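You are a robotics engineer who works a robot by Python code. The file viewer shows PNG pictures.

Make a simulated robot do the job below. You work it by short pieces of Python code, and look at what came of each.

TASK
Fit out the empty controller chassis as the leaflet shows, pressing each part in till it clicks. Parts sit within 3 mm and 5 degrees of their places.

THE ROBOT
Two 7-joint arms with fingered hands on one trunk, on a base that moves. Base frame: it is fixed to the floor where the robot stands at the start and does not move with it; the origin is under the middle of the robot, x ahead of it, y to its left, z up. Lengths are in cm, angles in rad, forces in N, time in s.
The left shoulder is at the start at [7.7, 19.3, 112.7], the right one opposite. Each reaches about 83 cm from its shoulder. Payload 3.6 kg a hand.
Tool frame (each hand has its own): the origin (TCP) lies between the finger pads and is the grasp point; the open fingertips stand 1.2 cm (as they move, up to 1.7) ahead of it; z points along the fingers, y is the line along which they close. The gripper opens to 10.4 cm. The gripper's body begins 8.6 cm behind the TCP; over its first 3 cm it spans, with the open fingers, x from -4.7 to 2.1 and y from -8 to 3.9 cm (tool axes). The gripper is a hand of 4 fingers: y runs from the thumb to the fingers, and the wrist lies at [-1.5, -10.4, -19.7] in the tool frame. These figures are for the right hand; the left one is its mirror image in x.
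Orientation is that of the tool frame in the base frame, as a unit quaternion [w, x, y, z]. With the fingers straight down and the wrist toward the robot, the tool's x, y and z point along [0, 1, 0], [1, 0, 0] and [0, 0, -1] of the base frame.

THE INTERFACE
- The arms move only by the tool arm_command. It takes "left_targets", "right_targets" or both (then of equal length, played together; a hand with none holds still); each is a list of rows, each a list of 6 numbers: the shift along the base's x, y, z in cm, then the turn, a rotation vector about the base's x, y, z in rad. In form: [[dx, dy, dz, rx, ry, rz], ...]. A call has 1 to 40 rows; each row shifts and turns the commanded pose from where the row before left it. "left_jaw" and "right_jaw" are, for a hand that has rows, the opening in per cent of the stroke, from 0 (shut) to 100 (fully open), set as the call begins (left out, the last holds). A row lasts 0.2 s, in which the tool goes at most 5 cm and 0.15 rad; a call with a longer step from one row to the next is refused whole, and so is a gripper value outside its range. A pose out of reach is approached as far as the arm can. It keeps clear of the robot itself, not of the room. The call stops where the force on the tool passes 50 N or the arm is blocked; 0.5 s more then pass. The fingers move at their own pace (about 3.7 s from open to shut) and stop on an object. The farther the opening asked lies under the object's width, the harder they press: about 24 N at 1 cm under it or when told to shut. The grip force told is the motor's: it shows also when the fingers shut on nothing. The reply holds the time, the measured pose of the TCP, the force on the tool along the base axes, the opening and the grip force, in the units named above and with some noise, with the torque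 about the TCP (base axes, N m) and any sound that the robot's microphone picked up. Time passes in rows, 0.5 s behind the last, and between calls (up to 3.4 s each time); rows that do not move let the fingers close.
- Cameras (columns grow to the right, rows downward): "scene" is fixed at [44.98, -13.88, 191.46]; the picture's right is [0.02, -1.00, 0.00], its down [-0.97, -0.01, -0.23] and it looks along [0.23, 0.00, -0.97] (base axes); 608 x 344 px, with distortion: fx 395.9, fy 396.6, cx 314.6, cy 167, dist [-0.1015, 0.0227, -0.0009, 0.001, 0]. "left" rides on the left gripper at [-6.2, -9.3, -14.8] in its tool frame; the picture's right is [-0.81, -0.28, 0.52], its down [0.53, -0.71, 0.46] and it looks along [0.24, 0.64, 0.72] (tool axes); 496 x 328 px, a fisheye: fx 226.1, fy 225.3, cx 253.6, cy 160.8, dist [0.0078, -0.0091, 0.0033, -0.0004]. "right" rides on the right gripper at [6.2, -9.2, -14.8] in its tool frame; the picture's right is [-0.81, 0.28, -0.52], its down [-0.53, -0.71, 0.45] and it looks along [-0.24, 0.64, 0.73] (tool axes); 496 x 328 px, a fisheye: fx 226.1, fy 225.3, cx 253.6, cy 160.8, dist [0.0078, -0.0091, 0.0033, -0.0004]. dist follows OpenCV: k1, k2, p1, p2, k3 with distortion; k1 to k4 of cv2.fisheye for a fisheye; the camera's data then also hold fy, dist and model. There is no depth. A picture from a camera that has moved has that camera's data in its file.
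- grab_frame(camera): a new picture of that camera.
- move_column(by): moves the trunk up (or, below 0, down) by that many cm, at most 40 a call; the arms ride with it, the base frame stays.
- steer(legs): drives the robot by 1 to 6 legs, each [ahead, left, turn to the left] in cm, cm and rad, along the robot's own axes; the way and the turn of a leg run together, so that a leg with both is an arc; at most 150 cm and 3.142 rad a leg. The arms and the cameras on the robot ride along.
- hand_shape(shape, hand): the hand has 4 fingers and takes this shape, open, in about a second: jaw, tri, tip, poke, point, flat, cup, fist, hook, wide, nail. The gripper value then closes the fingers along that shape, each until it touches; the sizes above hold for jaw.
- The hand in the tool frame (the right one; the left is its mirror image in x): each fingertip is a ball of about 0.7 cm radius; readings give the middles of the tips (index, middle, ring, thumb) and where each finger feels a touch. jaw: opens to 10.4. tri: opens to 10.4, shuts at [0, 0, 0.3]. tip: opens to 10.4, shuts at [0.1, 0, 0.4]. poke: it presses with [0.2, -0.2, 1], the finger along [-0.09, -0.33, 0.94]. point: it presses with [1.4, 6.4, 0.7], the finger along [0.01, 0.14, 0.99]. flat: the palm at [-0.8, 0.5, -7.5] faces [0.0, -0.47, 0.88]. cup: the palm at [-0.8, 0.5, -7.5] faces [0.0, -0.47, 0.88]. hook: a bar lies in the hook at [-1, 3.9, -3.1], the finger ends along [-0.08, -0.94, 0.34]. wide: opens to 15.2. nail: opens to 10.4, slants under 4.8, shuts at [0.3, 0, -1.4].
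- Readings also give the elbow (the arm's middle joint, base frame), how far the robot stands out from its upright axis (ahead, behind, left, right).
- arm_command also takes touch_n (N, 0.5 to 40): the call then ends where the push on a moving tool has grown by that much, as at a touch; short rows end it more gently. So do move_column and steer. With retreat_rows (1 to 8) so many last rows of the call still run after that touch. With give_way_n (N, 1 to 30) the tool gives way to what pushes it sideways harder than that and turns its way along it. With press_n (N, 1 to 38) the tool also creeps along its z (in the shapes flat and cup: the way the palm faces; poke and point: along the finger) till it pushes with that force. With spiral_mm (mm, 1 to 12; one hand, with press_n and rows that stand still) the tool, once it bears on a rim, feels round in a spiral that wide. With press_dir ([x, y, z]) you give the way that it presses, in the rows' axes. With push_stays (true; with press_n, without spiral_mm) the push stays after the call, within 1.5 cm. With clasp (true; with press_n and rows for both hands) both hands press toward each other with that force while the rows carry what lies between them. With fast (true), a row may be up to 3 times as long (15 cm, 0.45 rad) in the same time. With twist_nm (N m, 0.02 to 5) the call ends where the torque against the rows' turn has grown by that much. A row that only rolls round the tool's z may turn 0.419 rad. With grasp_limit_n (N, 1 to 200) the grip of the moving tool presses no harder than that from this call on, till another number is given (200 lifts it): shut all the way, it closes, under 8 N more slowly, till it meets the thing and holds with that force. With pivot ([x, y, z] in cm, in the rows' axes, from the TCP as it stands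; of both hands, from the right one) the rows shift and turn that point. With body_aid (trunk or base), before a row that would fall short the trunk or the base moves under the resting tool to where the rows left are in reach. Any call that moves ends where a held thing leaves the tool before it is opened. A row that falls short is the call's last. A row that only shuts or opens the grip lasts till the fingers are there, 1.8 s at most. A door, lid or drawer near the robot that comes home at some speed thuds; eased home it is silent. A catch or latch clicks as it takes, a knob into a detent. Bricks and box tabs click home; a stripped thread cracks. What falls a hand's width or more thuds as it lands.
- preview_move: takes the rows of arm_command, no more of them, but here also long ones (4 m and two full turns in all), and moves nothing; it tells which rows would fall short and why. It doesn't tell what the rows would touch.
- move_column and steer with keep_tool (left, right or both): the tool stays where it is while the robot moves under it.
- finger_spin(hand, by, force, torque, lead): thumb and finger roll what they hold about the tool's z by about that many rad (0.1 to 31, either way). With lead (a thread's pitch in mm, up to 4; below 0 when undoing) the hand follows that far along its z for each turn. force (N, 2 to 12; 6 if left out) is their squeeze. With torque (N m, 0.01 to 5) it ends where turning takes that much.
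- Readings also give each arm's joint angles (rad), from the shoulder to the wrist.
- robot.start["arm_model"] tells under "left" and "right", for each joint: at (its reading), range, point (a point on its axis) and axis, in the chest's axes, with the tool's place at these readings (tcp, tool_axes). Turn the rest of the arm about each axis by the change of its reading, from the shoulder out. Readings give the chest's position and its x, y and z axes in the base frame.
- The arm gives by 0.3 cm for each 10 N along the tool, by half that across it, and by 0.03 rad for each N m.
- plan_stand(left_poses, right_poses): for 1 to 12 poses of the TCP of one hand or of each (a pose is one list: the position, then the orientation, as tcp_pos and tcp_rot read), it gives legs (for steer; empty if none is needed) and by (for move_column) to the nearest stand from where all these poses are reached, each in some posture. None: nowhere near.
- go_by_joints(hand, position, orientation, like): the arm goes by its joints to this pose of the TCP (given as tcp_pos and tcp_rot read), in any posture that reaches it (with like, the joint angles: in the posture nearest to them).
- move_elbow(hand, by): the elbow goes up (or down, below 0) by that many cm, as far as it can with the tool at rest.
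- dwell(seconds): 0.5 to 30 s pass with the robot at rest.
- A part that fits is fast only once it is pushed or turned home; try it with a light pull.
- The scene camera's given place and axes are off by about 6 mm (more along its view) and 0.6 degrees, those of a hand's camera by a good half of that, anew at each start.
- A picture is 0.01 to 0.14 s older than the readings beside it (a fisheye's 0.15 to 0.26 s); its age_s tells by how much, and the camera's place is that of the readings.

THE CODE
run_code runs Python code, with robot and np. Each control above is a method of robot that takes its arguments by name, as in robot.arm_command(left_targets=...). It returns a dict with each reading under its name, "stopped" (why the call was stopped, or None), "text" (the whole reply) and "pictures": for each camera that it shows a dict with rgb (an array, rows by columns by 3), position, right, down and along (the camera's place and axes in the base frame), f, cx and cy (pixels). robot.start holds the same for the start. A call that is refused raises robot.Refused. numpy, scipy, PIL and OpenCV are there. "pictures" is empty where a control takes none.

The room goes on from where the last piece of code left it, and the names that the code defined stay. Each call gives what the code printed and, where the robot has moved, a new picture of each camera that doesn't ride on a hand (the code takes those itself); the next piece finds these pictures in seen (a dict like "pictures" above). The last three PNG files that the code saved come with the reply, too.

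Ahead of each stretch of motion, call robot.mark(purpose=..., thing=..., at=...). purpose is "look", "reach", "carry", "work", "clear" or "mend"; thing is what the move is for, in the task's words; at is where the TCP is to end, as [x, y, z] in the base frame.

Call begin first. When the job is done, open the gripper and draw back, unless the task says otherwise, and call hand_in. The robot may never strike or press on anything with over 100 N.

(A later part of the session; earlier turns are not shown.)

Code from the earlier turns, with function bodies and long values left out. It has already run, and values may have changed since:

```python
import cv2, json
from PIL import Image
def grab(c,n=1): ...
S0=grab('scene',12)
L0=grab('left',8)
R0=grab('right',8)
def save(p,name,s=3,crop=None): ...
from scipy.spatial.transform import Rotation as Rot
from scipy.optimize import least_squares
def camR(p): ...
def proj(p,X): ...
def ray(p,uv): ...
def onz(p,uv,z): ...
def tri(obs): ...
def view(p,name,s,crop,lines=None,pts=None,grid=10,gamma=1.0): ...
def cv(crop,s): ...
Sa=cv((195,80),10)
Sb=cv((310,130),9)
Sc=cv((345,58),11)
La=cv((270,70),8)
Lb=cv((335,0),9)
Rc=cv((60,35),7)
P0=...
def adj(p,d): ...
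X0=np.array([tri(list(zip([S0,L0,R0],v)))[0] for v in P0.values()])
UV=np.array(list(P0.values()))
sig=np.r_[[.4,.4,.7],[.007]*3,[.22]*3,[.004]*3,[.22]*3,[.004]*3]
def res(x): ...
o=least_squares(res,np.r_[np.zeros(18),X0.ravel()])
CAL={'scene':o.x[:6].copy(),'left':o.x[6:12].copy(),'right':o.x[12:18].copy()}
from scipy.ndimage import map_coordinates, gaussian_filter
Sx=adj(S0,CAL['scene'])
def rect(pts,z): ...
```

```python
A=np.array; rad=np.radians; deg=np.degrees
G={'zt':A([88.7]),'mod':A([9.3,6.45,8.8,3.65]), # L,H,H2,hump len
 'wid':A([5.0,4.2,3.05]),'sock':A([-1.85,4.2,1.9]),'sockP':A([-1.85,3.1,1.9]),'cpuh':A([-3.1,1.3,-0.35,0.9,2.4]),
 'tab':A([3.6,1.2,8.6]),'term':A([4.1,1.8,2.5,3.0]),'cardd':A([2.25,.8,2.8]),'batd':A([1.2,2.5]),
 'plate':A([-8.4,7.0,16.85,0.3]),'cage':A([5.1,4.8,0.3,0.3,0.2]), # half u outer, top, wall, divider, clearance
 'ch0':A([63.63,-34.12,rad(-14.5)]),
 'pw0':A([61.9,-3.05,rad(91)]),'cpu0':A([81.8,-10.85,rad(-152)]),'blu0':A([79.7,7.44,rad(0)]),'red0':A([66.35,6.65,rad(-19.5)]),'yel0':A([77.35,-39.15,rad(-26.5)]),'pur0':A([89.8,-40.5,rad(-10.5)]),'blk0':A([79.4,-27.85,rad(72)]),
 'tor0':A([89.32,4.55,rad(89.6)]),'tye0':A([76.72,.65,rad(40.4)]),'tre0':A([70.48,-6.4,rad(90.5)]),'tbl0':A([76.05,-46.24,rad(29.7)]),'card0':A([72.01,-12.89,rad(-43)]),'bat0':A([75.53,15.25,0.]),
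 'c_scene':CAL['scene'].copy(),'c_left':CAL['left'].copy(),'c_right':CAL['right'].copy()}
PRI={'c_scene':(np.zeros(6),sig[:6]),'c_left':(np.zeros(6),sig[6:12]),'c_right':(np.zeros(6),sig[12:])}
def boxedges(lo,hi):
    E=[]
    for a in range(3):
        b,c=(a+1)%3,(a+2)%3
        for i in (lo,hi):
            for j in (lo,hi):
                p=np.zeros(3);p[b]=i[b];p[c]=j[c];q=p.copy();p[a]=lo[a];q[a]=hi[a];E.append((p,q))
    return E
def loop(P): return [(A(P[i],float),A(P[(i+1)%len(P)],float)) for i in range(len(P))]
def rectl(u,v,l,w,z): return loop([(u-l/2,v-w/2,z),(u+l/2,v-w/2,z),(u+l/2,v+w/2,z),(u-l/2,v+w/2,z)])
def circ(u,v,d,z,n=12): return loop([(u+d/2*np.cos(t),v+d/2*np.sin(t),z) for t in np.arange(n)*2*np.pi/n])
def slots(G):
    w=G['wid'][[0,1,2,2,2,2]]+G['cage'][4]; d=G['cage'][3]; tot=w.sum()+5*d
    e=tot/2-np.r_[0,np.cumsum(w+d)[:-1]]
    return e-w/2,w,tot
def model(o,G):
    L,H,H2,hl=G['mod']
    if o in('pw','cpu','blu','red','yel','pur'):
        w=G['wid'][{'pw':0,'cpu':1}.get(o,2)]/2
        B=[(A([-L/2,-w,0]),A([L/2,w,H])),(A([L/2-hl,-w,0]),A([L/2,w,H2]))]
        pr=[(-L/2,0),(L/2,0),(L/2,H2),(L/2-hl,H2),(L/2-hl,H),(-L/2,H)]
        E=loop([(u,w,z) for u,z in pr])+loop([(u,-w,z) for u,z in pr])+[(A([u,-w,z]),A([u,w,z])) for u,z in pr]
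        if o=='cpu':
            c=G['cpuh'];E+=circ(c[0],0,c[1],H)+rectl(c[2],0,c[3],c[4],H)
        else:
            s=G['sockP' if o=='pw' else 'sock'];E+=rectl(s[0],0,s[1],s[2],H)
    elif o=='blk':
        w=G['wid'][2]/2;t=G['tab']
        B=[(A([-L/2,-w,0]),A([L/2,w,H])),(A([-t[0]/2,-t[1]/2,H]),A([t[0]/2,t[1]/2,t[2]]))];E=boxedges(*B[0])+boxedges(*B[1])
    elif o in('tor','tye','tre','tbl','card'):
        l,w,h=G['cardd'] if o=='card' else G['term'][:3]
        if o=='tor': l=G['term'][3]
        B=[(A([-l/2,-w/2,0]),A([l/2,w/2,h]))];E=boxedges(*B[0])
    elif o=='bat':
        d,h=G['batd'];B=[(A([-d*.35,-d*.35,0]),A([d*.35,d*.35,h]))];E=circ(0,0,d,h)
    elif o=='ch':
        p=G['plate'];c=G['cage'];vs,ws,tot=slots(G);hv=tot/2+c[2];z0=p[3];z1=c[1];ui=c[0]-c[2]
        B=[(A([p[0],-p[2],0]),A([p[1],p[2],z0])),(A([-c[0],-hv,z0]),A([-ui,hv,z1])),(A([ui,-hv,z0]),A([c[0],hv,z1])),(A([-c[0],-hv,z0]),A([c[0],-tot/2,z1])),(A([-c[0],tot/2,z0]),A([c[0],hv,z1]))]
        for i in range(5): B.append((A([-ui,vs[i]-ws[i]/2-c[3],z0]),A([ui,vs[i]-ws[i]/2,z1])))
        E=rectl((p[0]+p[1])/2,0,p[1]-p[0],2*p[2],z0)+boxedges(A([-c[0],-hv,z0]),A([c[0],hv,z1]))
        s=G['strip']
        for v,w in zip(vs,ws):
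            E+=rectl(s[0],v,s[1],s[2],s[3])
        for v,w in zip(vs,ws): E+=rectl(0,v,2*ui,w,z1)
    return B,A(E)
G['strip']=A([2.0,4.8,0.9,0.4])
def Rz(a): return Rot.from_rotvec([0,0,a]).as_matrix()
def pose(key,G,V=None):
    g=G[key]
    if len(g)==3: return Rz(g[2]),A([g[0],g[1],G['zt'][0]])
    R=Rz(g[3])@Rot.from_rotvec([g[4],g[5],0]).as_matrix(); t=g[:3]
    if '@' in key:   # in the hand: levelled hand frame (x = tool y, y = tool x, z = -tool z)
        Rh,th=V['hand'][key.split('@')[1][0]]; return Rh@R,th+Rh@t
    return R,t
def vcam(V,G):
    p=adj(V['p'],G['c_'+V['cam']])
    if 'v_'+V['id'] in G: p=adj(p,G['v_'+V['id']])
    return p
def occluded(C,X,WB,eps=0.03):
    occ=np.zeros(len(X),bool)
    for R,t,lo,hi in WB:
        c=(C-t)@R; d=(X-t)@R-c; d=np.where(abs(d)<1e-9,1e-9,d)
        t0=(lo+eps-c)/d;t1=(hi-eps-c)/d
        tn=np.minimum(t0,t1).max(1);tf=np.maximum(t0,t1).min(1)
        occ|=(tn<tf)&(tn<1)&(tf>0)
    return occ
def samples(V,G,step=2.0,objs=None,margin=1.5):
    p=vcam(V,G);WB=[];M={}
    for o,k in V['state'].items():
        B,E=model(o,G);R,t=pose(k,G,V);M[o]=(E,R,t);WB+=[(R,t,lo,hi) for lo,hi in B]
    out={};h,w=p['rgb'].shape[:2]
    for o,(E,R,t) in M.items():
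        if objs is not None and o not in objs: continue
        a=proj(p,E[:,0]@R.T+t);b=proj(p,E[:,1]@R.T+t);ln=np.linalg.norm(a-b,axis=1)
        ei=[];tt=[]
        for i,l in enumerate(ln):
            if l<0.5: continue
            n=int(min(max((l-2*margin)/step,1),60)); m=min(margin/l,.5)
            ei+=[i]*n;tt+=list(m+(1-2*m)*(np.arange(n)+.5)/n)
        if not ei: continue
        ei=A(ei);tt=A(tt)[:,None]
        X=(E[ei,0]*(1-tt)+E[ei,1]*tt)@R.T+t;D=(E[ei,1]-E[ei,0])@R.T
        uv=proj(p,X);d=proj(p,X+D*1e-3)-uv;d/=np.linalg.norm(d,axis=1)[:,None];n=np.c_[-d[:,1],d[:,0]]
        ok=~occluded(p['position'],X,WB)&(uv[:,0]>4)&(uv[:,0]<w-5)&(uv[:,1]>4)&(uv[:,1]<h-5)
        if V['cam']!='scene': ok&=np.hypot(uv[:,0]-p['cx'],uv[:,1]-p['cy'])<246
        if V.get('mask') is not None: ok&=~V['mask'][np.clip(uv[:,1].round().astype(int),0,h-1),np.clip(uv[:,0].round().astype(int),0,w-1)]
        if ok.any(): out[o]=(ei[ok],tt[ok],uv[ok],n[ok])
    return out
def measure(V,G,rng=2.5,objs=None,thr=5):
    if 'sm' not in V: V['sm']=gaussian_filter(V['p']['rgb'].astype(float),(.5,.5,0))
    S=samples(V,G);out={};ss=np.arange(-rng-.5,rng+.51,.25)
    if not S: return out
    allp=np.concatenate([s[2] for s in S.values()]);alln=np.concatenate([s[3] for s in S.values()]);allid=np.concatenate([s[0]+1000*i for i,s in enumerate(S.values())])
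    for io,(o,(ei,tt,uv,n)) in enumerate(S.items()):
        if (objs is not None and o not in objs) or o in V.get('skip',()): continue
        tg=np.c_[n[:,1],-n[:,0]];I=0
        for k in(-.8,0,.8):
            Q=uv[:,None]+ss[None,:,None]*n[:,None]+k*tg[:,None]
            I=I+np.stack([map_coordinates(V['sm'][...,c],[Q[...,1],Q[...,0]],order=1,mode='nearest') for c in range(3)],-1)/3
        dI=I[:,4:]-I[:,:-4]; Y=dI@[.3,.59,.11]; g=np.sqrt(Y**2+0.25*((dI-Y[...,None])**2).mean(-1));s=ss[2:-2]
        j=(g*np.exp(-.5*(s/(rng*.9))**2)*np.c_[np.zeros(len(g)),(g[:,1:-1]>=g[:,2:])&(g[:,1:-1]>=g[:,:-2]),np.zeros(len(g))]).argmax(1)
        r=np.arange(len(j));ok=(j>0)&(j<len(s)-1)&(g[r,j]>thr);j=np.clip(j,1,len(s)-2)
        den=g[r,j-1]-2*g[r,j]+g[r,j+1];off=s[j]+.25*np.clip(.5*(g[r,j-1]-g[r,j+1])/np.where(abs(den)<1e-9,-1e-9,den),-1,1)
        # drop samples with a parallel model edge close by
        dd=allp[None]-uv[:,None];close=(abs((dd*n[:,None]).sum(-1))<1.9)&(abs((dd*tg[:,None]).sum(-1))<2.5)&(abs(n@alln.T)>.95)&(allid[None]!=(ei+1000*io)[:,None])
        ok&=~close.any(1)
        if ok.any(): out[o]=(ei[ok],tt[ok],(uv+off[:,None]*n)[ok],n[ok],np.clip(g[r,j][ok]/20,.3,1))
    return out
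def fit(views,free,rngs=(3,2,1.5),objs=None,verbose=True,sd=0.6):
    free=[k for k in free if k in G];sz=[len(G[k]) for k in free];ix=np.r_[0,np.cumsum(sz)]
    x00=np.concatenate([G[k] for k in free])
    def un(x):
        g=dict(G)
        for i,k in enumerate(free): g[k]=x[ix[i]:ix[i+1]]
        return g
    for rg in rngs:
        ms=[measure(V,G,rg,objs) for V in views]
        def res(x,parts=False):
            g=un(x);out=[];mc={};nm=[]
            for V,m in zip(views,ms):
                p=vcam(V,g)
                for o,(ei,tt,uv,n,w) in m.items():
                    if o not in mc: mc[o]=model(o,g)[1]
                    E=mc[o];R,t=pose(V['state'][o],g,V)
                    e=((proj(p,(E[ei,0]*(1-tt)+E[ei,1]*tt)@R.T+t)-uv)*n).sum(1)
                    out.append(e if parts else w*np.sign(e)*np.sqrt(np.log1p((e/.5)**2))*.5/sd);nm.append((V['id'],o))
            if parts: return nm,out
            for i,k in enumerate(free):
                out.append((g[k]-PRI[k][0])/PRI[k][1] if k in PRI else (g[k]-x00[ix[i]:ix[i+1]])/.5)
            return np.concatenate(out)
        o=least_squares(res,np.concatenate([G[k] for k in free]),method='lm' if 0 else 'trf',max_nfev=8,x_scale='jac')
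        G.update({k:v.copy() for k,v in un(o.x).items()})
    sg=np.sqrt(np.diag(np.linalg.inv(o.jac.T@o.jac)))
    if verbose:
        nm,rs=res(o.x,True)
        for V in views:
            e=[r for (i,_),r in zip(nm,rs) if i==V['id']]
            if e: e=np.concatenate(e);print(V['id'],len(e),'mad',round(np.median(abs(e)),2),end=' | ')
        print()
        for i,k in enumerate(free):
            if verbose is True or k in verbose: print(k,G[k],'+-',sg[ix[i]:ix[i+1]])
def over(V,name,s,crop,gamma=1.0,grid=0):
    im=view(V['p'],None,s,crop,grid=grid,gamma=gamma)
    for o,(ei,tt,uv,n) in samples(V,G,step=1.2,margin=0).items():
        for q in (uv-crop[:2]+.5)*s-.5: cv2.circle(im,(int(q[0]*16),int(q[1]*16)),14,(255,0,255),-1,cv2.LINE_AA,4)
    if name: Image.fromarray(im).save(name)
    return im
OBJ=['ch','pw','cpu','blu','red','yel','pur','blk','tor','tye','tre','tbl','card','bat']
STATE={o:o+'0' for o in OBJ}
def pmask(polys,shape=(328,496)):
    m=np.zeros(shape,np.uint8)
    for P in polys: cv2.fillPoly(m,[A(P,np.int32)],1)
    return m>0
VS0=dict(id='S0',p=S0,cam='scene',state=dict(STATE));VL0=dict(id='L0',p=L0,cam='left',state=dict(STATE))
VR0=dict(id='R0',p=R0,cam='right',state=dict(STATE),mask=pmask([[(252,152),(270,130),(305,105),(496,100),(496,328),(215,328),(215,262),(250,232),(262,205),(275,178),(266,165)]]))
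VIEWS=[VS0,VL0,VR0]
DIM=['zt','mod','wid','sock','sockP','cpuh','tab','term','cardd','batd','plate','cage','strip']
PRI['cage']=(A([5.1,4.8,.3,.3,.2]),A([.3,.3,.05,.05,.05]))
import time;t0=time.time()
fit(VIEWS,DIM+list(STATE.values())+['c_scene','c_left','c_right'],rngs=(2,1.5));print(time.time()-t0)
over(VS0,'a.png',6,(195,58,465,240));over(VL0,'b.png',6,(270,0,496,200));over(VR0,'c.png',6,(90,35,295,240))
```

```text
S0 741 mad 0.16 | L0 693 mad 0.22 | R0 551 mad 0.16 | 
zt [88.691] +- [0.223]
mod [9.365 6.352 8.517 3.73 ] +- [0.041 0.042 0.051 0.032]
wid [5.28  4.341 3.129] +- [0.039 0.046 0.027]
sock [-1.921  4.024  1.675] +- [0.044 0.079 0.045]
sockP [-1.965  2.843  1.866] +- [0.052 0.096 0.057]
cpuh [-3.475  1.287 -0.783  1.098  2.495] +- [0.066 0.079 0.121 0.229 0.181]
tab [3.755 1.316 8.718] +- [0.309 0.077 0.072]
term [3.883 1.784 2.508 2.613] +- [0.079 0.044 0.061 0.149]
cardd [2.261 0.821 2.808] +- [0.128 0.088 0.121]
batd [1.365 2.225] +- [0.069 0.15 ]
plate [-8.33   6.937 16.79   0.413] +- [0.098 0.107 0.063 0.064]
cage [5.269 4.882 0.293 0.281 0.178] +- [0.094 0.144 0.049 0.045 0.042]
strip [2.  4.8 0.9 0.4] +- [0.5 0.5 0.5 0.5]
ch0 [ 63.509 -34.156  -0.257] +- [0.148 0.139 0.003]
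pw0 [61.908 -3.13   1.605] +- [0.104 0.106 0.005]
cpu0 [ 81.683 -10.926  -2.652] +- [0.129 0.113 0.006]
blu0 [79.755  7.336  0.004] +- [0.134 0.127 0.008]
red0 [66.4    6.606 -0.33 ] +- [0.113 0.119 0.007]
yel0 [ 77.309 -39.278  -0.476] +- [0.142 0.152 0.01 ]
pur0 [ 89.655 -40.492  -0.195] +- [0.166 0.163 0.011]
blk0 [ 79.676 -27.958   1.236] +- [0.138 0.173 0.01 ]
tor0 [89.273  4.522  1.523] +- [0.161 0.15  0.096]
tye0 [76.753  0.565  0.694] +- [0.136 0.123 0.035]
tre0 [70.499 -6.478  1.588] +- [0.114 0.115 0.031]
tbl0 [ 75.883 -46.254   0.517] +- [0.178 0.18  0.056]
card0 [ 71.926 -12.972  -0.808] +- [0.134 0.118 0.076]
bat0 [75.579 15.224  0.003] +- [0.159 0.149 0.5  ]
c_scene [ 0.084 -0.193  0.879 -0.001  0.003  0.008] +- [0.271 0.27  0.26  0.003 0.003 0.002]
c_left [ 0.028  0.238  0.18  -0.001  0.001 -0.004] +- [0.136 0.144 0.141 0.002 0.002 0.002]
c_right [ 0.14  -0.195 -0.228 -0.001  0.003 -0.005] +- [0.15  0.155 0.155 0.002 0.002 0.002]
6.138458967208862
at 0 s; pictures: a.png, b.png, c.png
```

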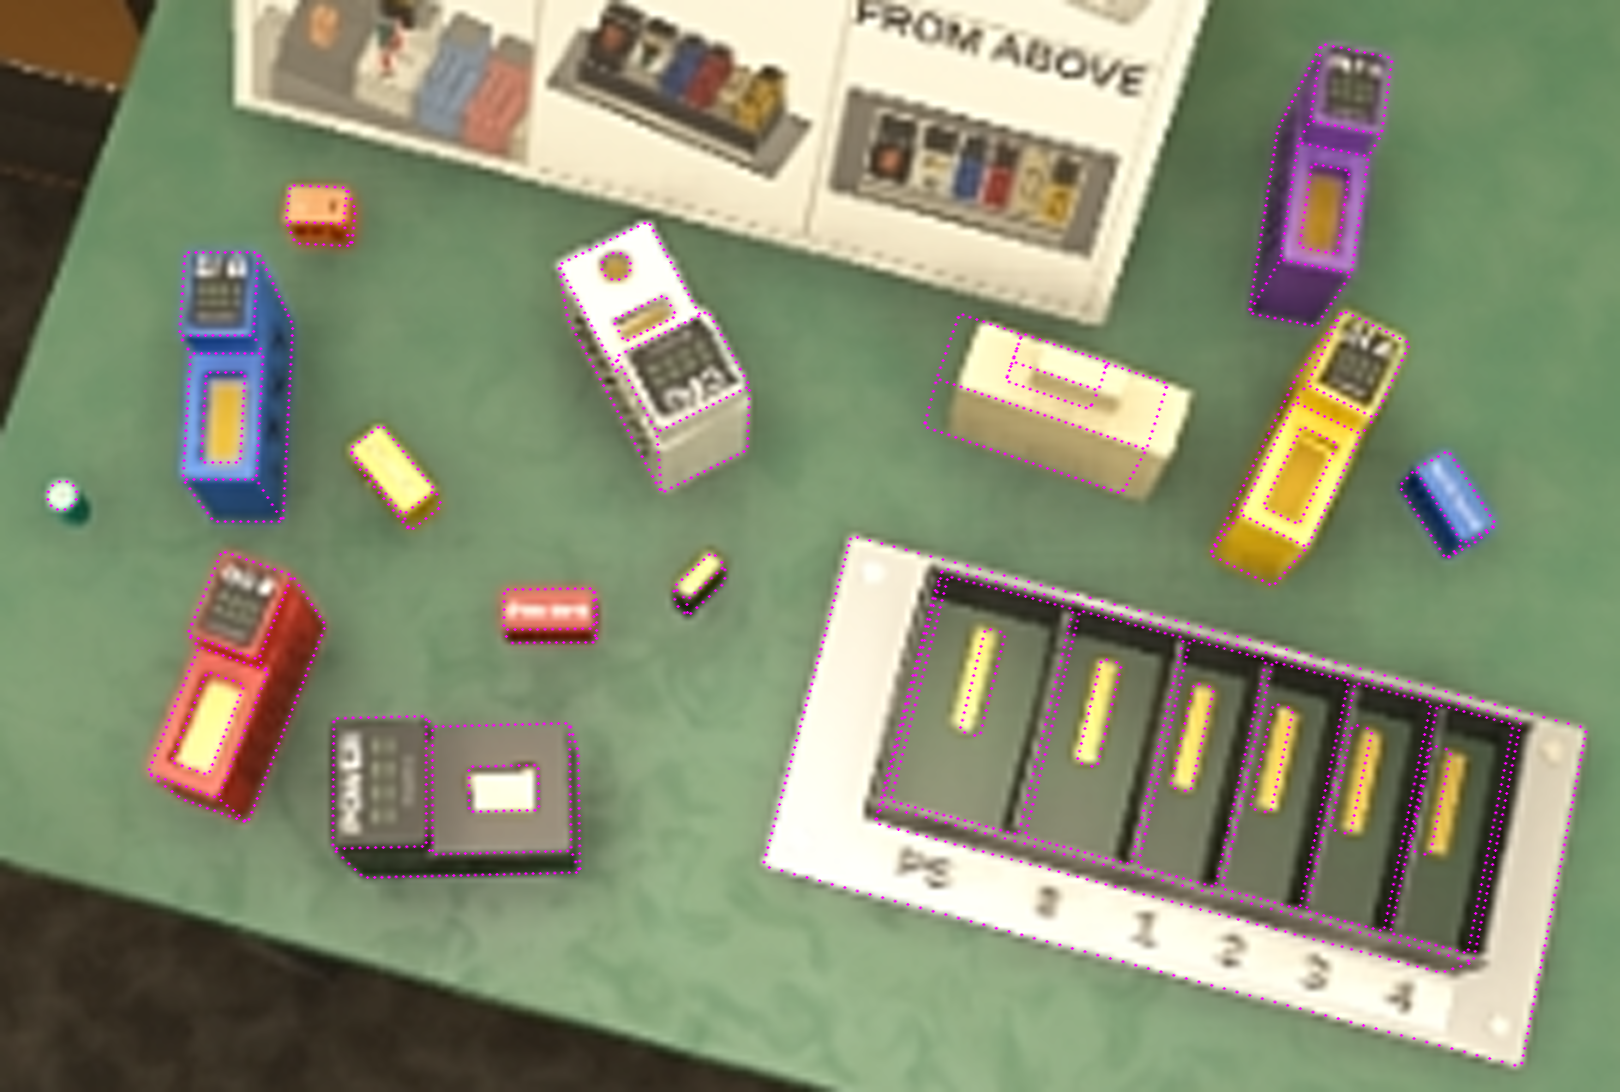

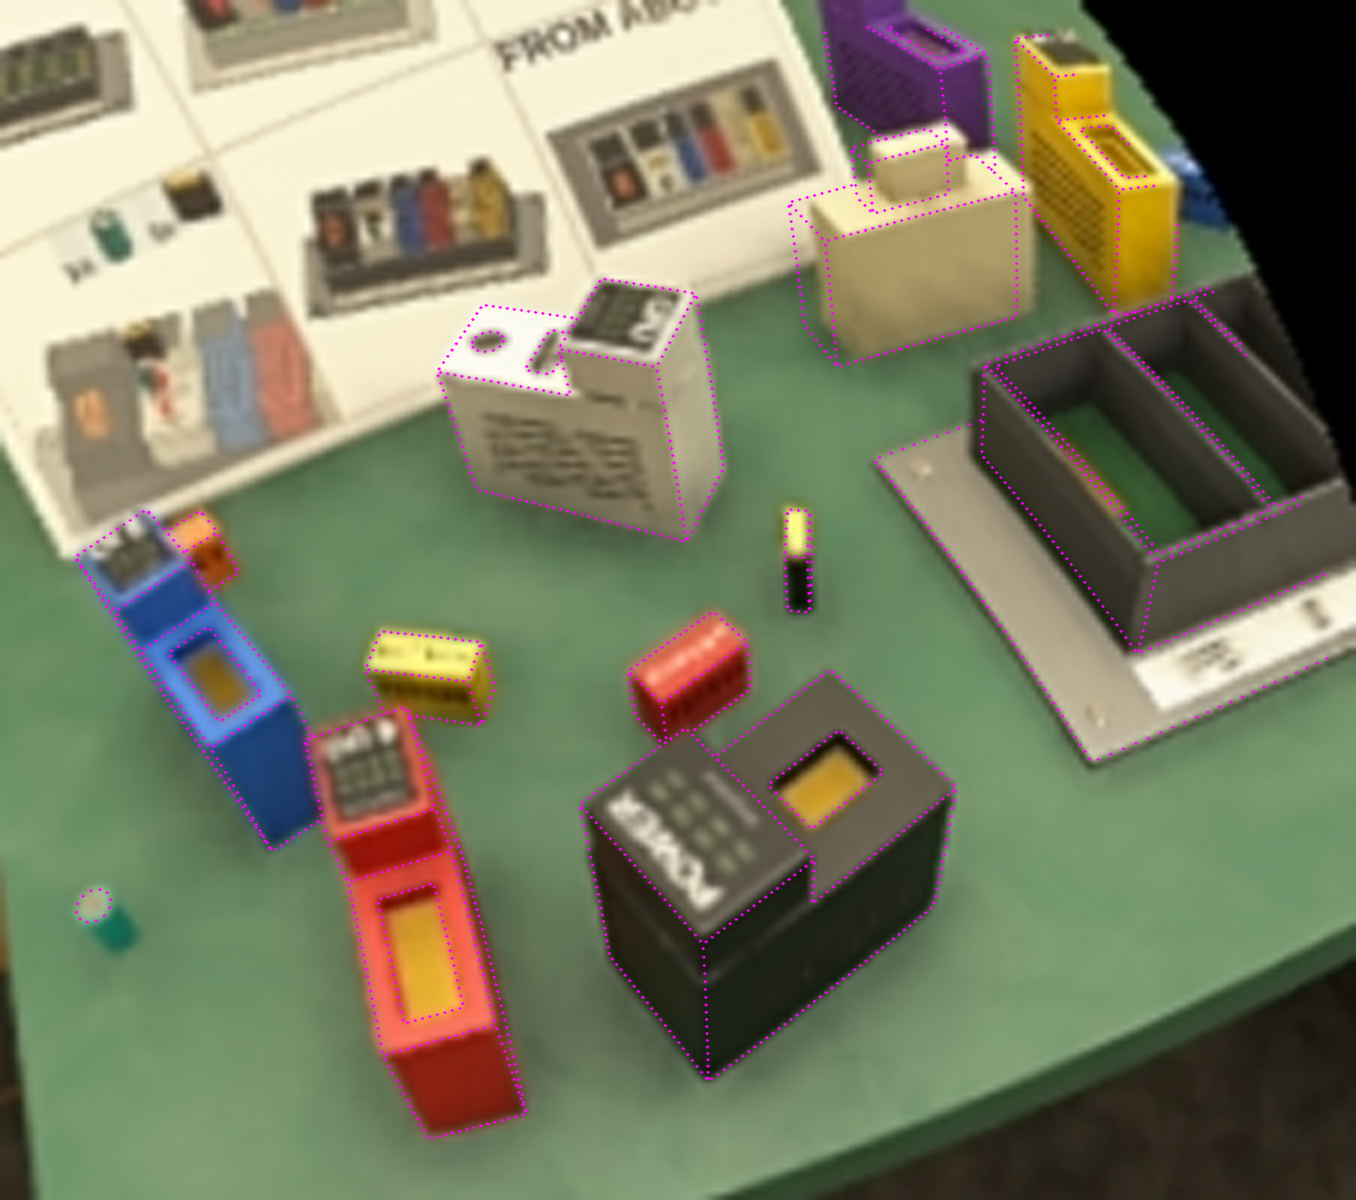

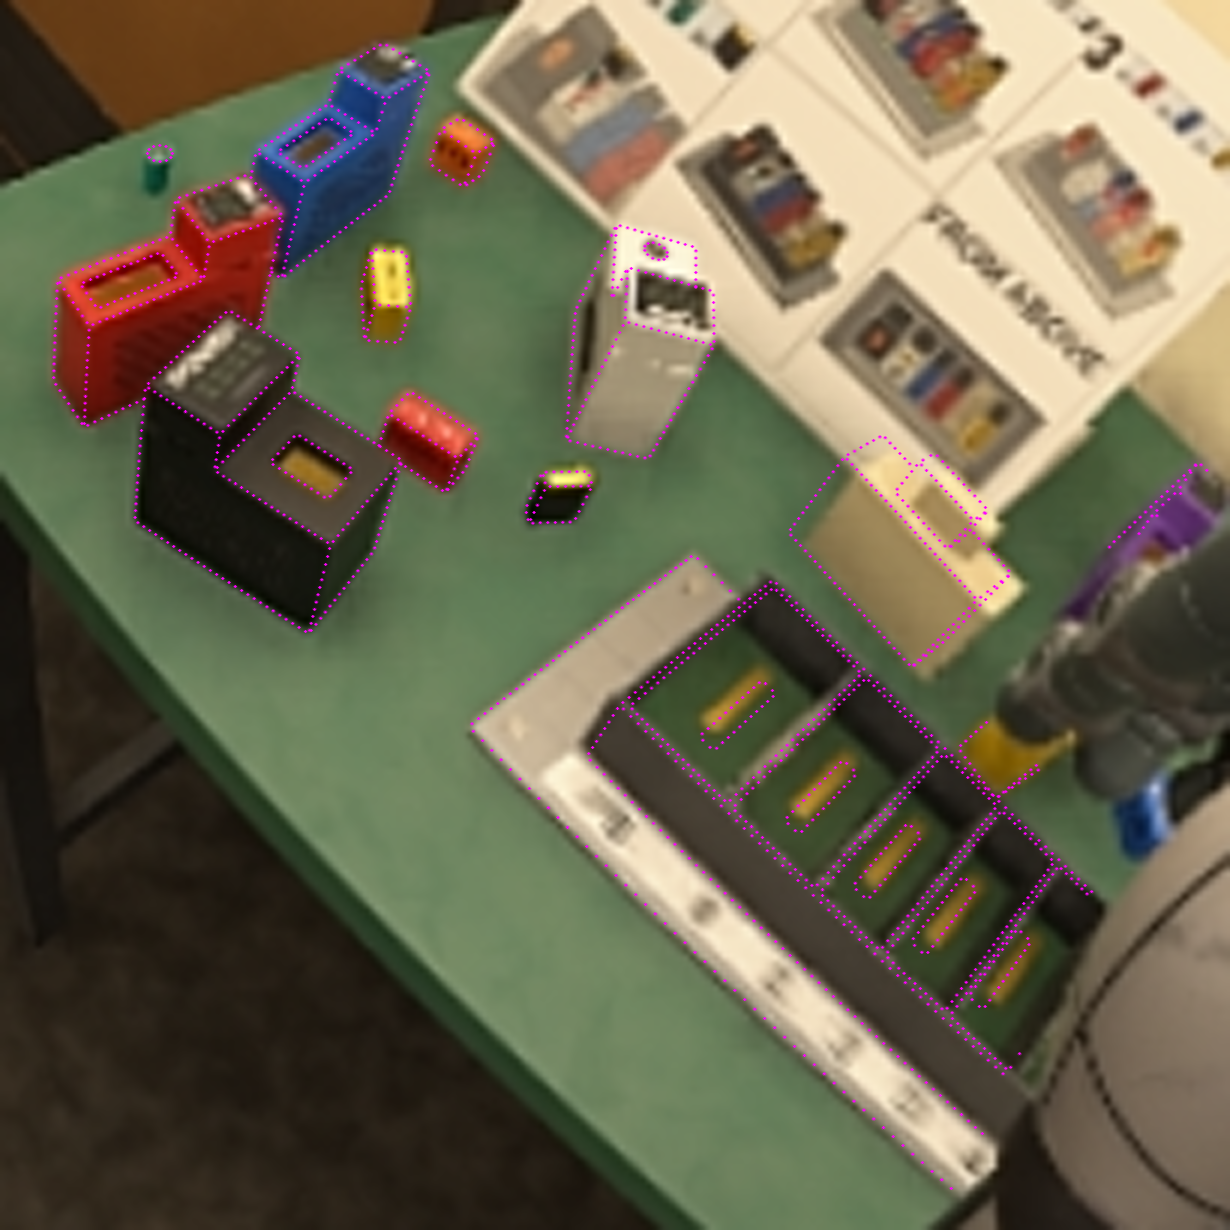

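```python
G['blk0']=A([79.35,-28.9,rad(71.5)]);G['strip']=A([2.0,4.8,0.9,0.7]);G['cage']=A([5.27,4.85,.42,.42,.24])
PRI['cage']=(A([5.25,4.8,.42,.42,.24]),A([.3,.3,.15,.15,.15]))
CAMS=['c_scene','c_left','c_right']
fit(VIEWS,DIM+list(STATE.values())+CAMS,rngs=(2.5,2,1.5))
over(VS0,'a.png',8,(310,100,465,240));over(VL0,'b.png',8,(390,10,496,135),gamma=.7);over(VR0,'c.png',9,(160,105,295,240),gamma=.7)
```

```text
S0 843 mad 0.15 | L0 738 mad 0.2 | R0 616 mad 0.15 | 
zt [88.688] +- [0.22]
mod [9.369 6.349 8.509 3.732] +- [0.04  0.041 0.051 0.03 ]
wid [5.28  4.334 3.131] +- [0.037 0.041 0.024]
sock [-1.926  4.019  1.665] +- [0.044 0.079 0.045]
sockP [-1.969  2.868  1.861] +- [0.05  0.089 0.057]
cpuh [-3.488  1.285 -0.823  1.063  2.524] +- [0.066 0.08  0.063 0.112 0.173]
tab [3.833 1.339 8.685] +- [0.146 0.069 0.065]
term [3.866 1.784 2.509 2.569] +- [0.079 0.044 0.062 0.148]
cardd [2.256 0.819 2.814] +- [0.128 0.088 0.121]
batd [1.37  2.197] +- [0.069 0.15 ]
plate [-8.341  6.921 16.782  0.414] +- [0.057 0.07  0.061 0.06 ]
cage [5.278 4.819 0.387 0.402 0.226] +- [0.05  0.119 0.066 0.1   0.1  ]
strip [1.768 4.521 0.852 1.464] +- [0.072 0.083 0.032 0.099]
ch0 [ 63.498 -34.188  -0.257] +- [0.127 0.136 0.003]
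pw0 [61.9   -3.167  1.604] +- [0.104 0.106 0.005]
cpu0 [ 81.663 -10.977  -2.653] +- [0.128 0.113 0.006]
blu0 [79.755  7.287  0.004] +- [0.133 0.127 0.008]
red0 [66.4    6.563 -0.33 ] +- [0.113 0.119 0.007]
yel0 [ 77.29  -39.321  -0.475] +- [0.142 0.151 0.01 ]
pur0 [ 89.629 -40.533  -0.196] +- [0.165 0.162 0.011]
blk0 [ 79.342 -28.93    1.235] +- [0.131 0.13  0.009]
tor0 [89.266  4.472  1.527] +- [0.161 0.15  0.098]
tye0 [76.747  0.523  0.693] +- [0.135 0.123 0.035]
tre0 [70.487 -6.514  1.585] +- [0.114 0.115 0.032]
tbl0 [ 75.852 -46.293   0.516] +- [0.177 0.179 0.056]
card0 [ 71.907 -13.011  -0.808] +- [0.134 0.118 0.077]
bat0 [75.597 15.186  0.003] +- [0.159 0.149 0.5  ]
c_scene [ 0.105 -0.189  0.888 -0.001  0.003  0.008] +- [0.264 0.265 0.253 0.003 0.003 0.002]
c_left [ 0.059  0.23   0.172 -0.     0.001 -0.004] +- [0.135 0.143 0.14  0.002 0.002 0.002]
c_right [ 0.159 -0.181 -0.233 -0.001  0.003 -0.004] +- [0.148 0.154 0.153 0.002 0.002 0.002]
at 0 s; pictures: a.png, b.png, c.png
```

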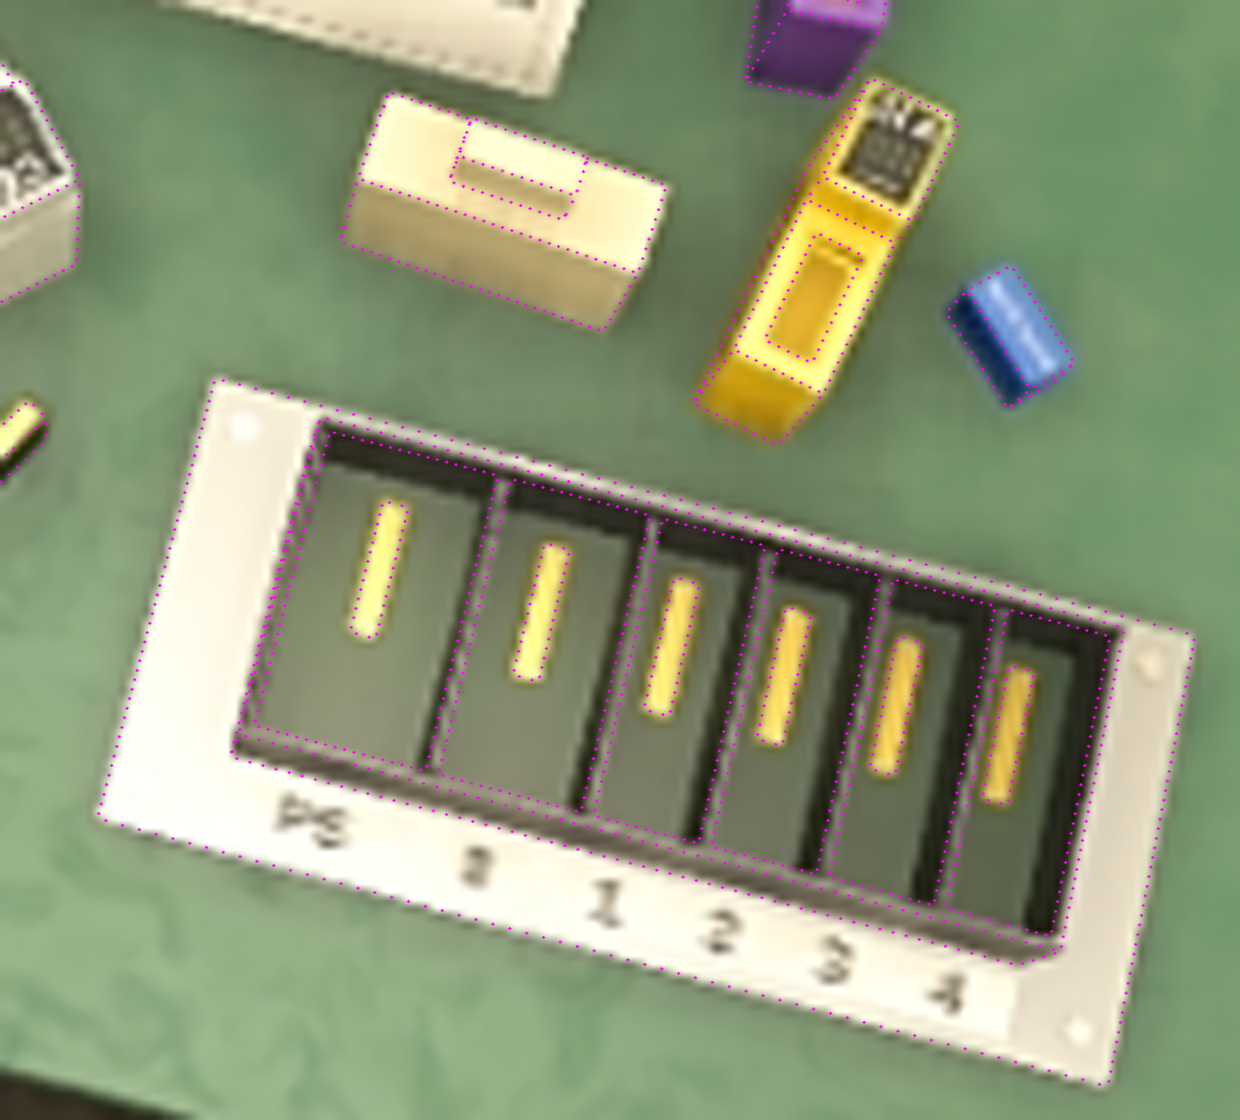

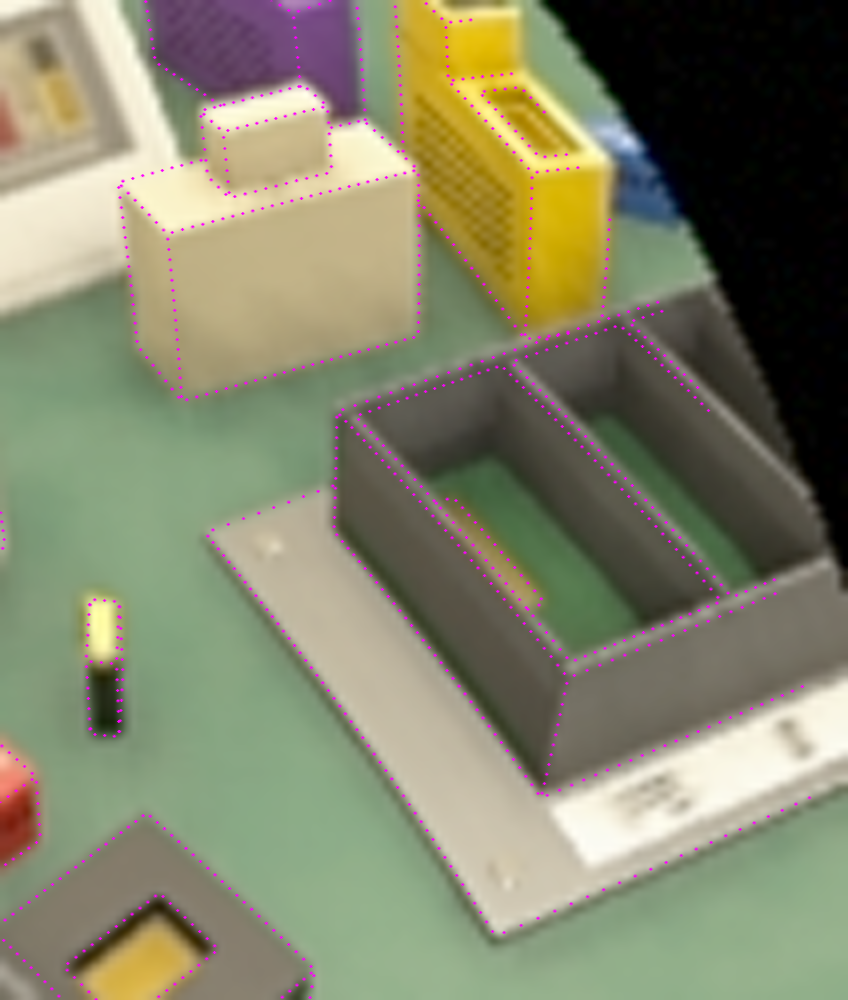

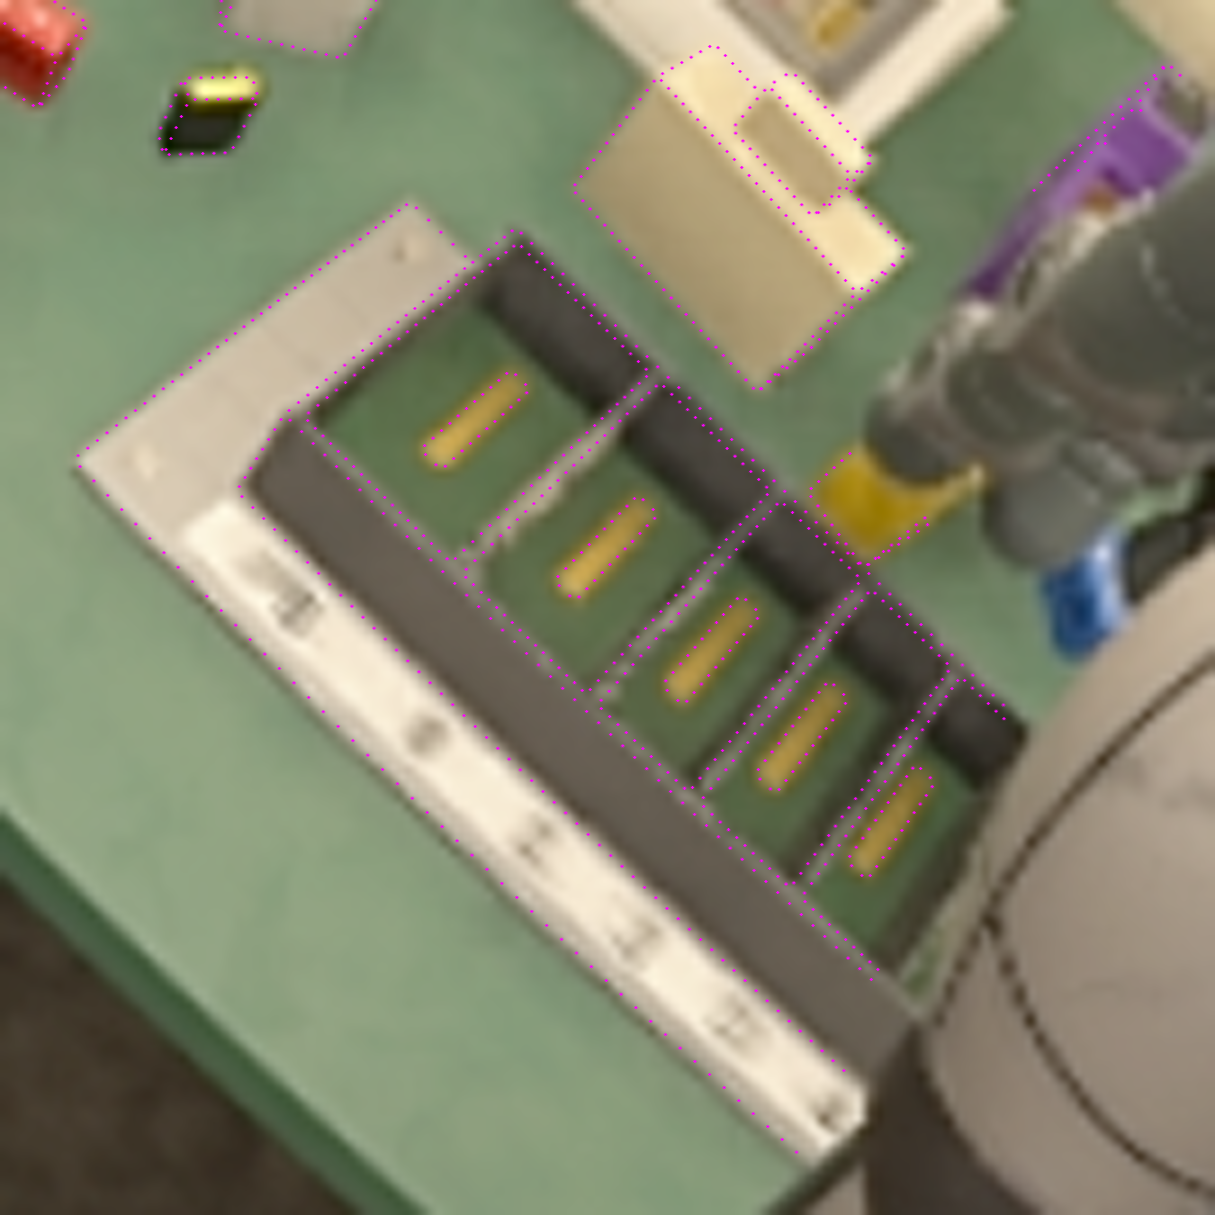

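```python
AM=robot.start['arm_model']
RD=A([[0,1,0],[1,0,0],[0,0,-1.]])
def Rtool(yaw): return Rz(yaw)@RD
def quat(R): q=Rot.from_matrix(R).as_quat(); return [float(v) for v in np.r_[q[3],q[:3]]]
def qR(q): return Rot.from_quat(np.r_[q[1:],q[0]]).as_matrix()
def rv(a,t):
    K=A([[0,-a[2],a[1]],[a[2],0,-a[0]],[-a[1],a[0],0]]);return np.eye(3)+np.sin(t)*K+(1-np.cos(t))*K@K
def fk(h,q):
    m=AM[h];R=np.eye(3);t=np.zeros(3);P=[];AX=[]
    for i in range(7):
        a=A(m['axis'][i]);a=a/np.linalg.norm(a);p=A(m['point'][i]);P.append(R@p+t);AX.append(R@a)
        Ri=rv(a,q[i]-m['at'][i]);t=t+R@(p-Ri@p);R=R@Ri
    return R@A(m['tool_axes']).T,R@A(m['tcp'])+t,A(P),A(AX)
def ik(h,chest,pos,R,q0,it=60,centre=.1):
    Rc_,tc=chest;pt=(A(pos)-tc)@Rc_;Rt=Rc_.T@R;rg=A(AM[h]['range']);q=A(q0,float).copy();mid=rg.mean(1);hw=(rg[:,1]-rg[:,0])/2
    for i in range(it):
        Rq,tq,P,AX=fk(h,q);e=np.r_[(pt-tq)/30,Rot.from_matrix(Rt@Rq.T).as_rotvec()]
        J=np.r_[np.cross(AX,tq-P).T/30,AX.T];Ji=J.T@np.linalg.inv(J@J.T+1e-3*np.eye(6))
        dq=Ji@e-(np.eye(7)-Ji@J)@(centre*((q-mid)/hw)**5*3)*(i<it-8)
        q=np.clip(q+dq*min(1,.3/max(abs(dq).max(),1e-9)),rg[:,0],rg[:,1])
    return q,np.linalg.norm(e),np.minimum(q-rg[:,0],rg[:,1]-q).min(),Rc_@P[3]+tc
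st=robot.start
def chestof(r): return A(r['chest axes']).T,A(r['chest position'])
for h in('left','right'):
    R,t,P,AX=fk(h,st[h+'_joint angles']);c=chestof(st);print(c[0]@t+c[1],c[0]@P[3]+c[1],c[0]@P[5]+c[1])
def W(key,loc): R,t=pose(key,G);return R@A(loc,float)+t
cy=G['ch0'][2];vs=slots(G)[0];print(vs,deg(cy))
def PP(p,yaw): return [float(v) for v in p]+quat(Rtool(yaw))
hu=2.82
TL={'cpu':(W('cpu0',[hu,0,7.7]),G['cpu0'][2]),'cpuS':(W('ch0',[hu,vs[1],9.2]),cy),'blu':(W('blu0',[hu,0,7.7]),0),'red':(W('red0',[hu,0,7.7]),-.33),'redS':(W('ch0',[hu,vs[3],9.2]),cy),'redS+':(W('ch0',[hu,vs[3],20]),cy),
 'tor':(W('tor0',[0,0,2]),0),'torS':(W('ch0',[-2,vs[0],9]),cy-np.pi/2),'tye':(W('tye0',[0,0,2]),.69-np.pi/2),'tyeS':(W('ch0',[-2,vs[5],9]),cy-np.pi/2),'bat':(W('bat0',[0,0,2]),-.8)}
TR={'pw':(W('pw0',[hu,0,7.7]),1.6),'pwS':(W('ch0',[hu,vs[0],9.2]),cy),'blk':(W('blk0',[0,0,7.7]),1.235),'yel':(W('yel0',[hu,0,7.7]),-.475),'yelS':(W('ch0',[hu,vs[5],9.2]),cy),'yelS+':(W('ch0',[hu,vs[5],20]),cy),
 'tbl':(W('tbl0',[0,0,2]),.516+np.pi/2),'tblS':(W('ch0',[-2,vs[2],9]),cy+np.pi/2),'tre':(W('tre0',[0,0,2]),0),'card':(W('card0',[0,0,2]),-.8+np.pi/2)}
print(robot.plan_stand(left_poses=[PP(*v) for v in TL.values()][:10],right_poses=[PP(*v) for v in TR.values()]))
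```

```text
[ 54.792  16.326 113.154] [ 34.568  35.245 111.958] [ 44.357  17.798 132.88 ]
[ 39.574 -26.814 122.687] [  8.527 -44.984 130.771] [ 29.105 -28.274 142.402]
[ 10.      4.565   0.204  -3.556  -7.315 -11.074] -14.75126543412668
{'stopped': None, 'text': 'legs: None\nby: None', 'legs': None, 'by': None, 'pictures': {}}
at 0 s; pictures: scene
```

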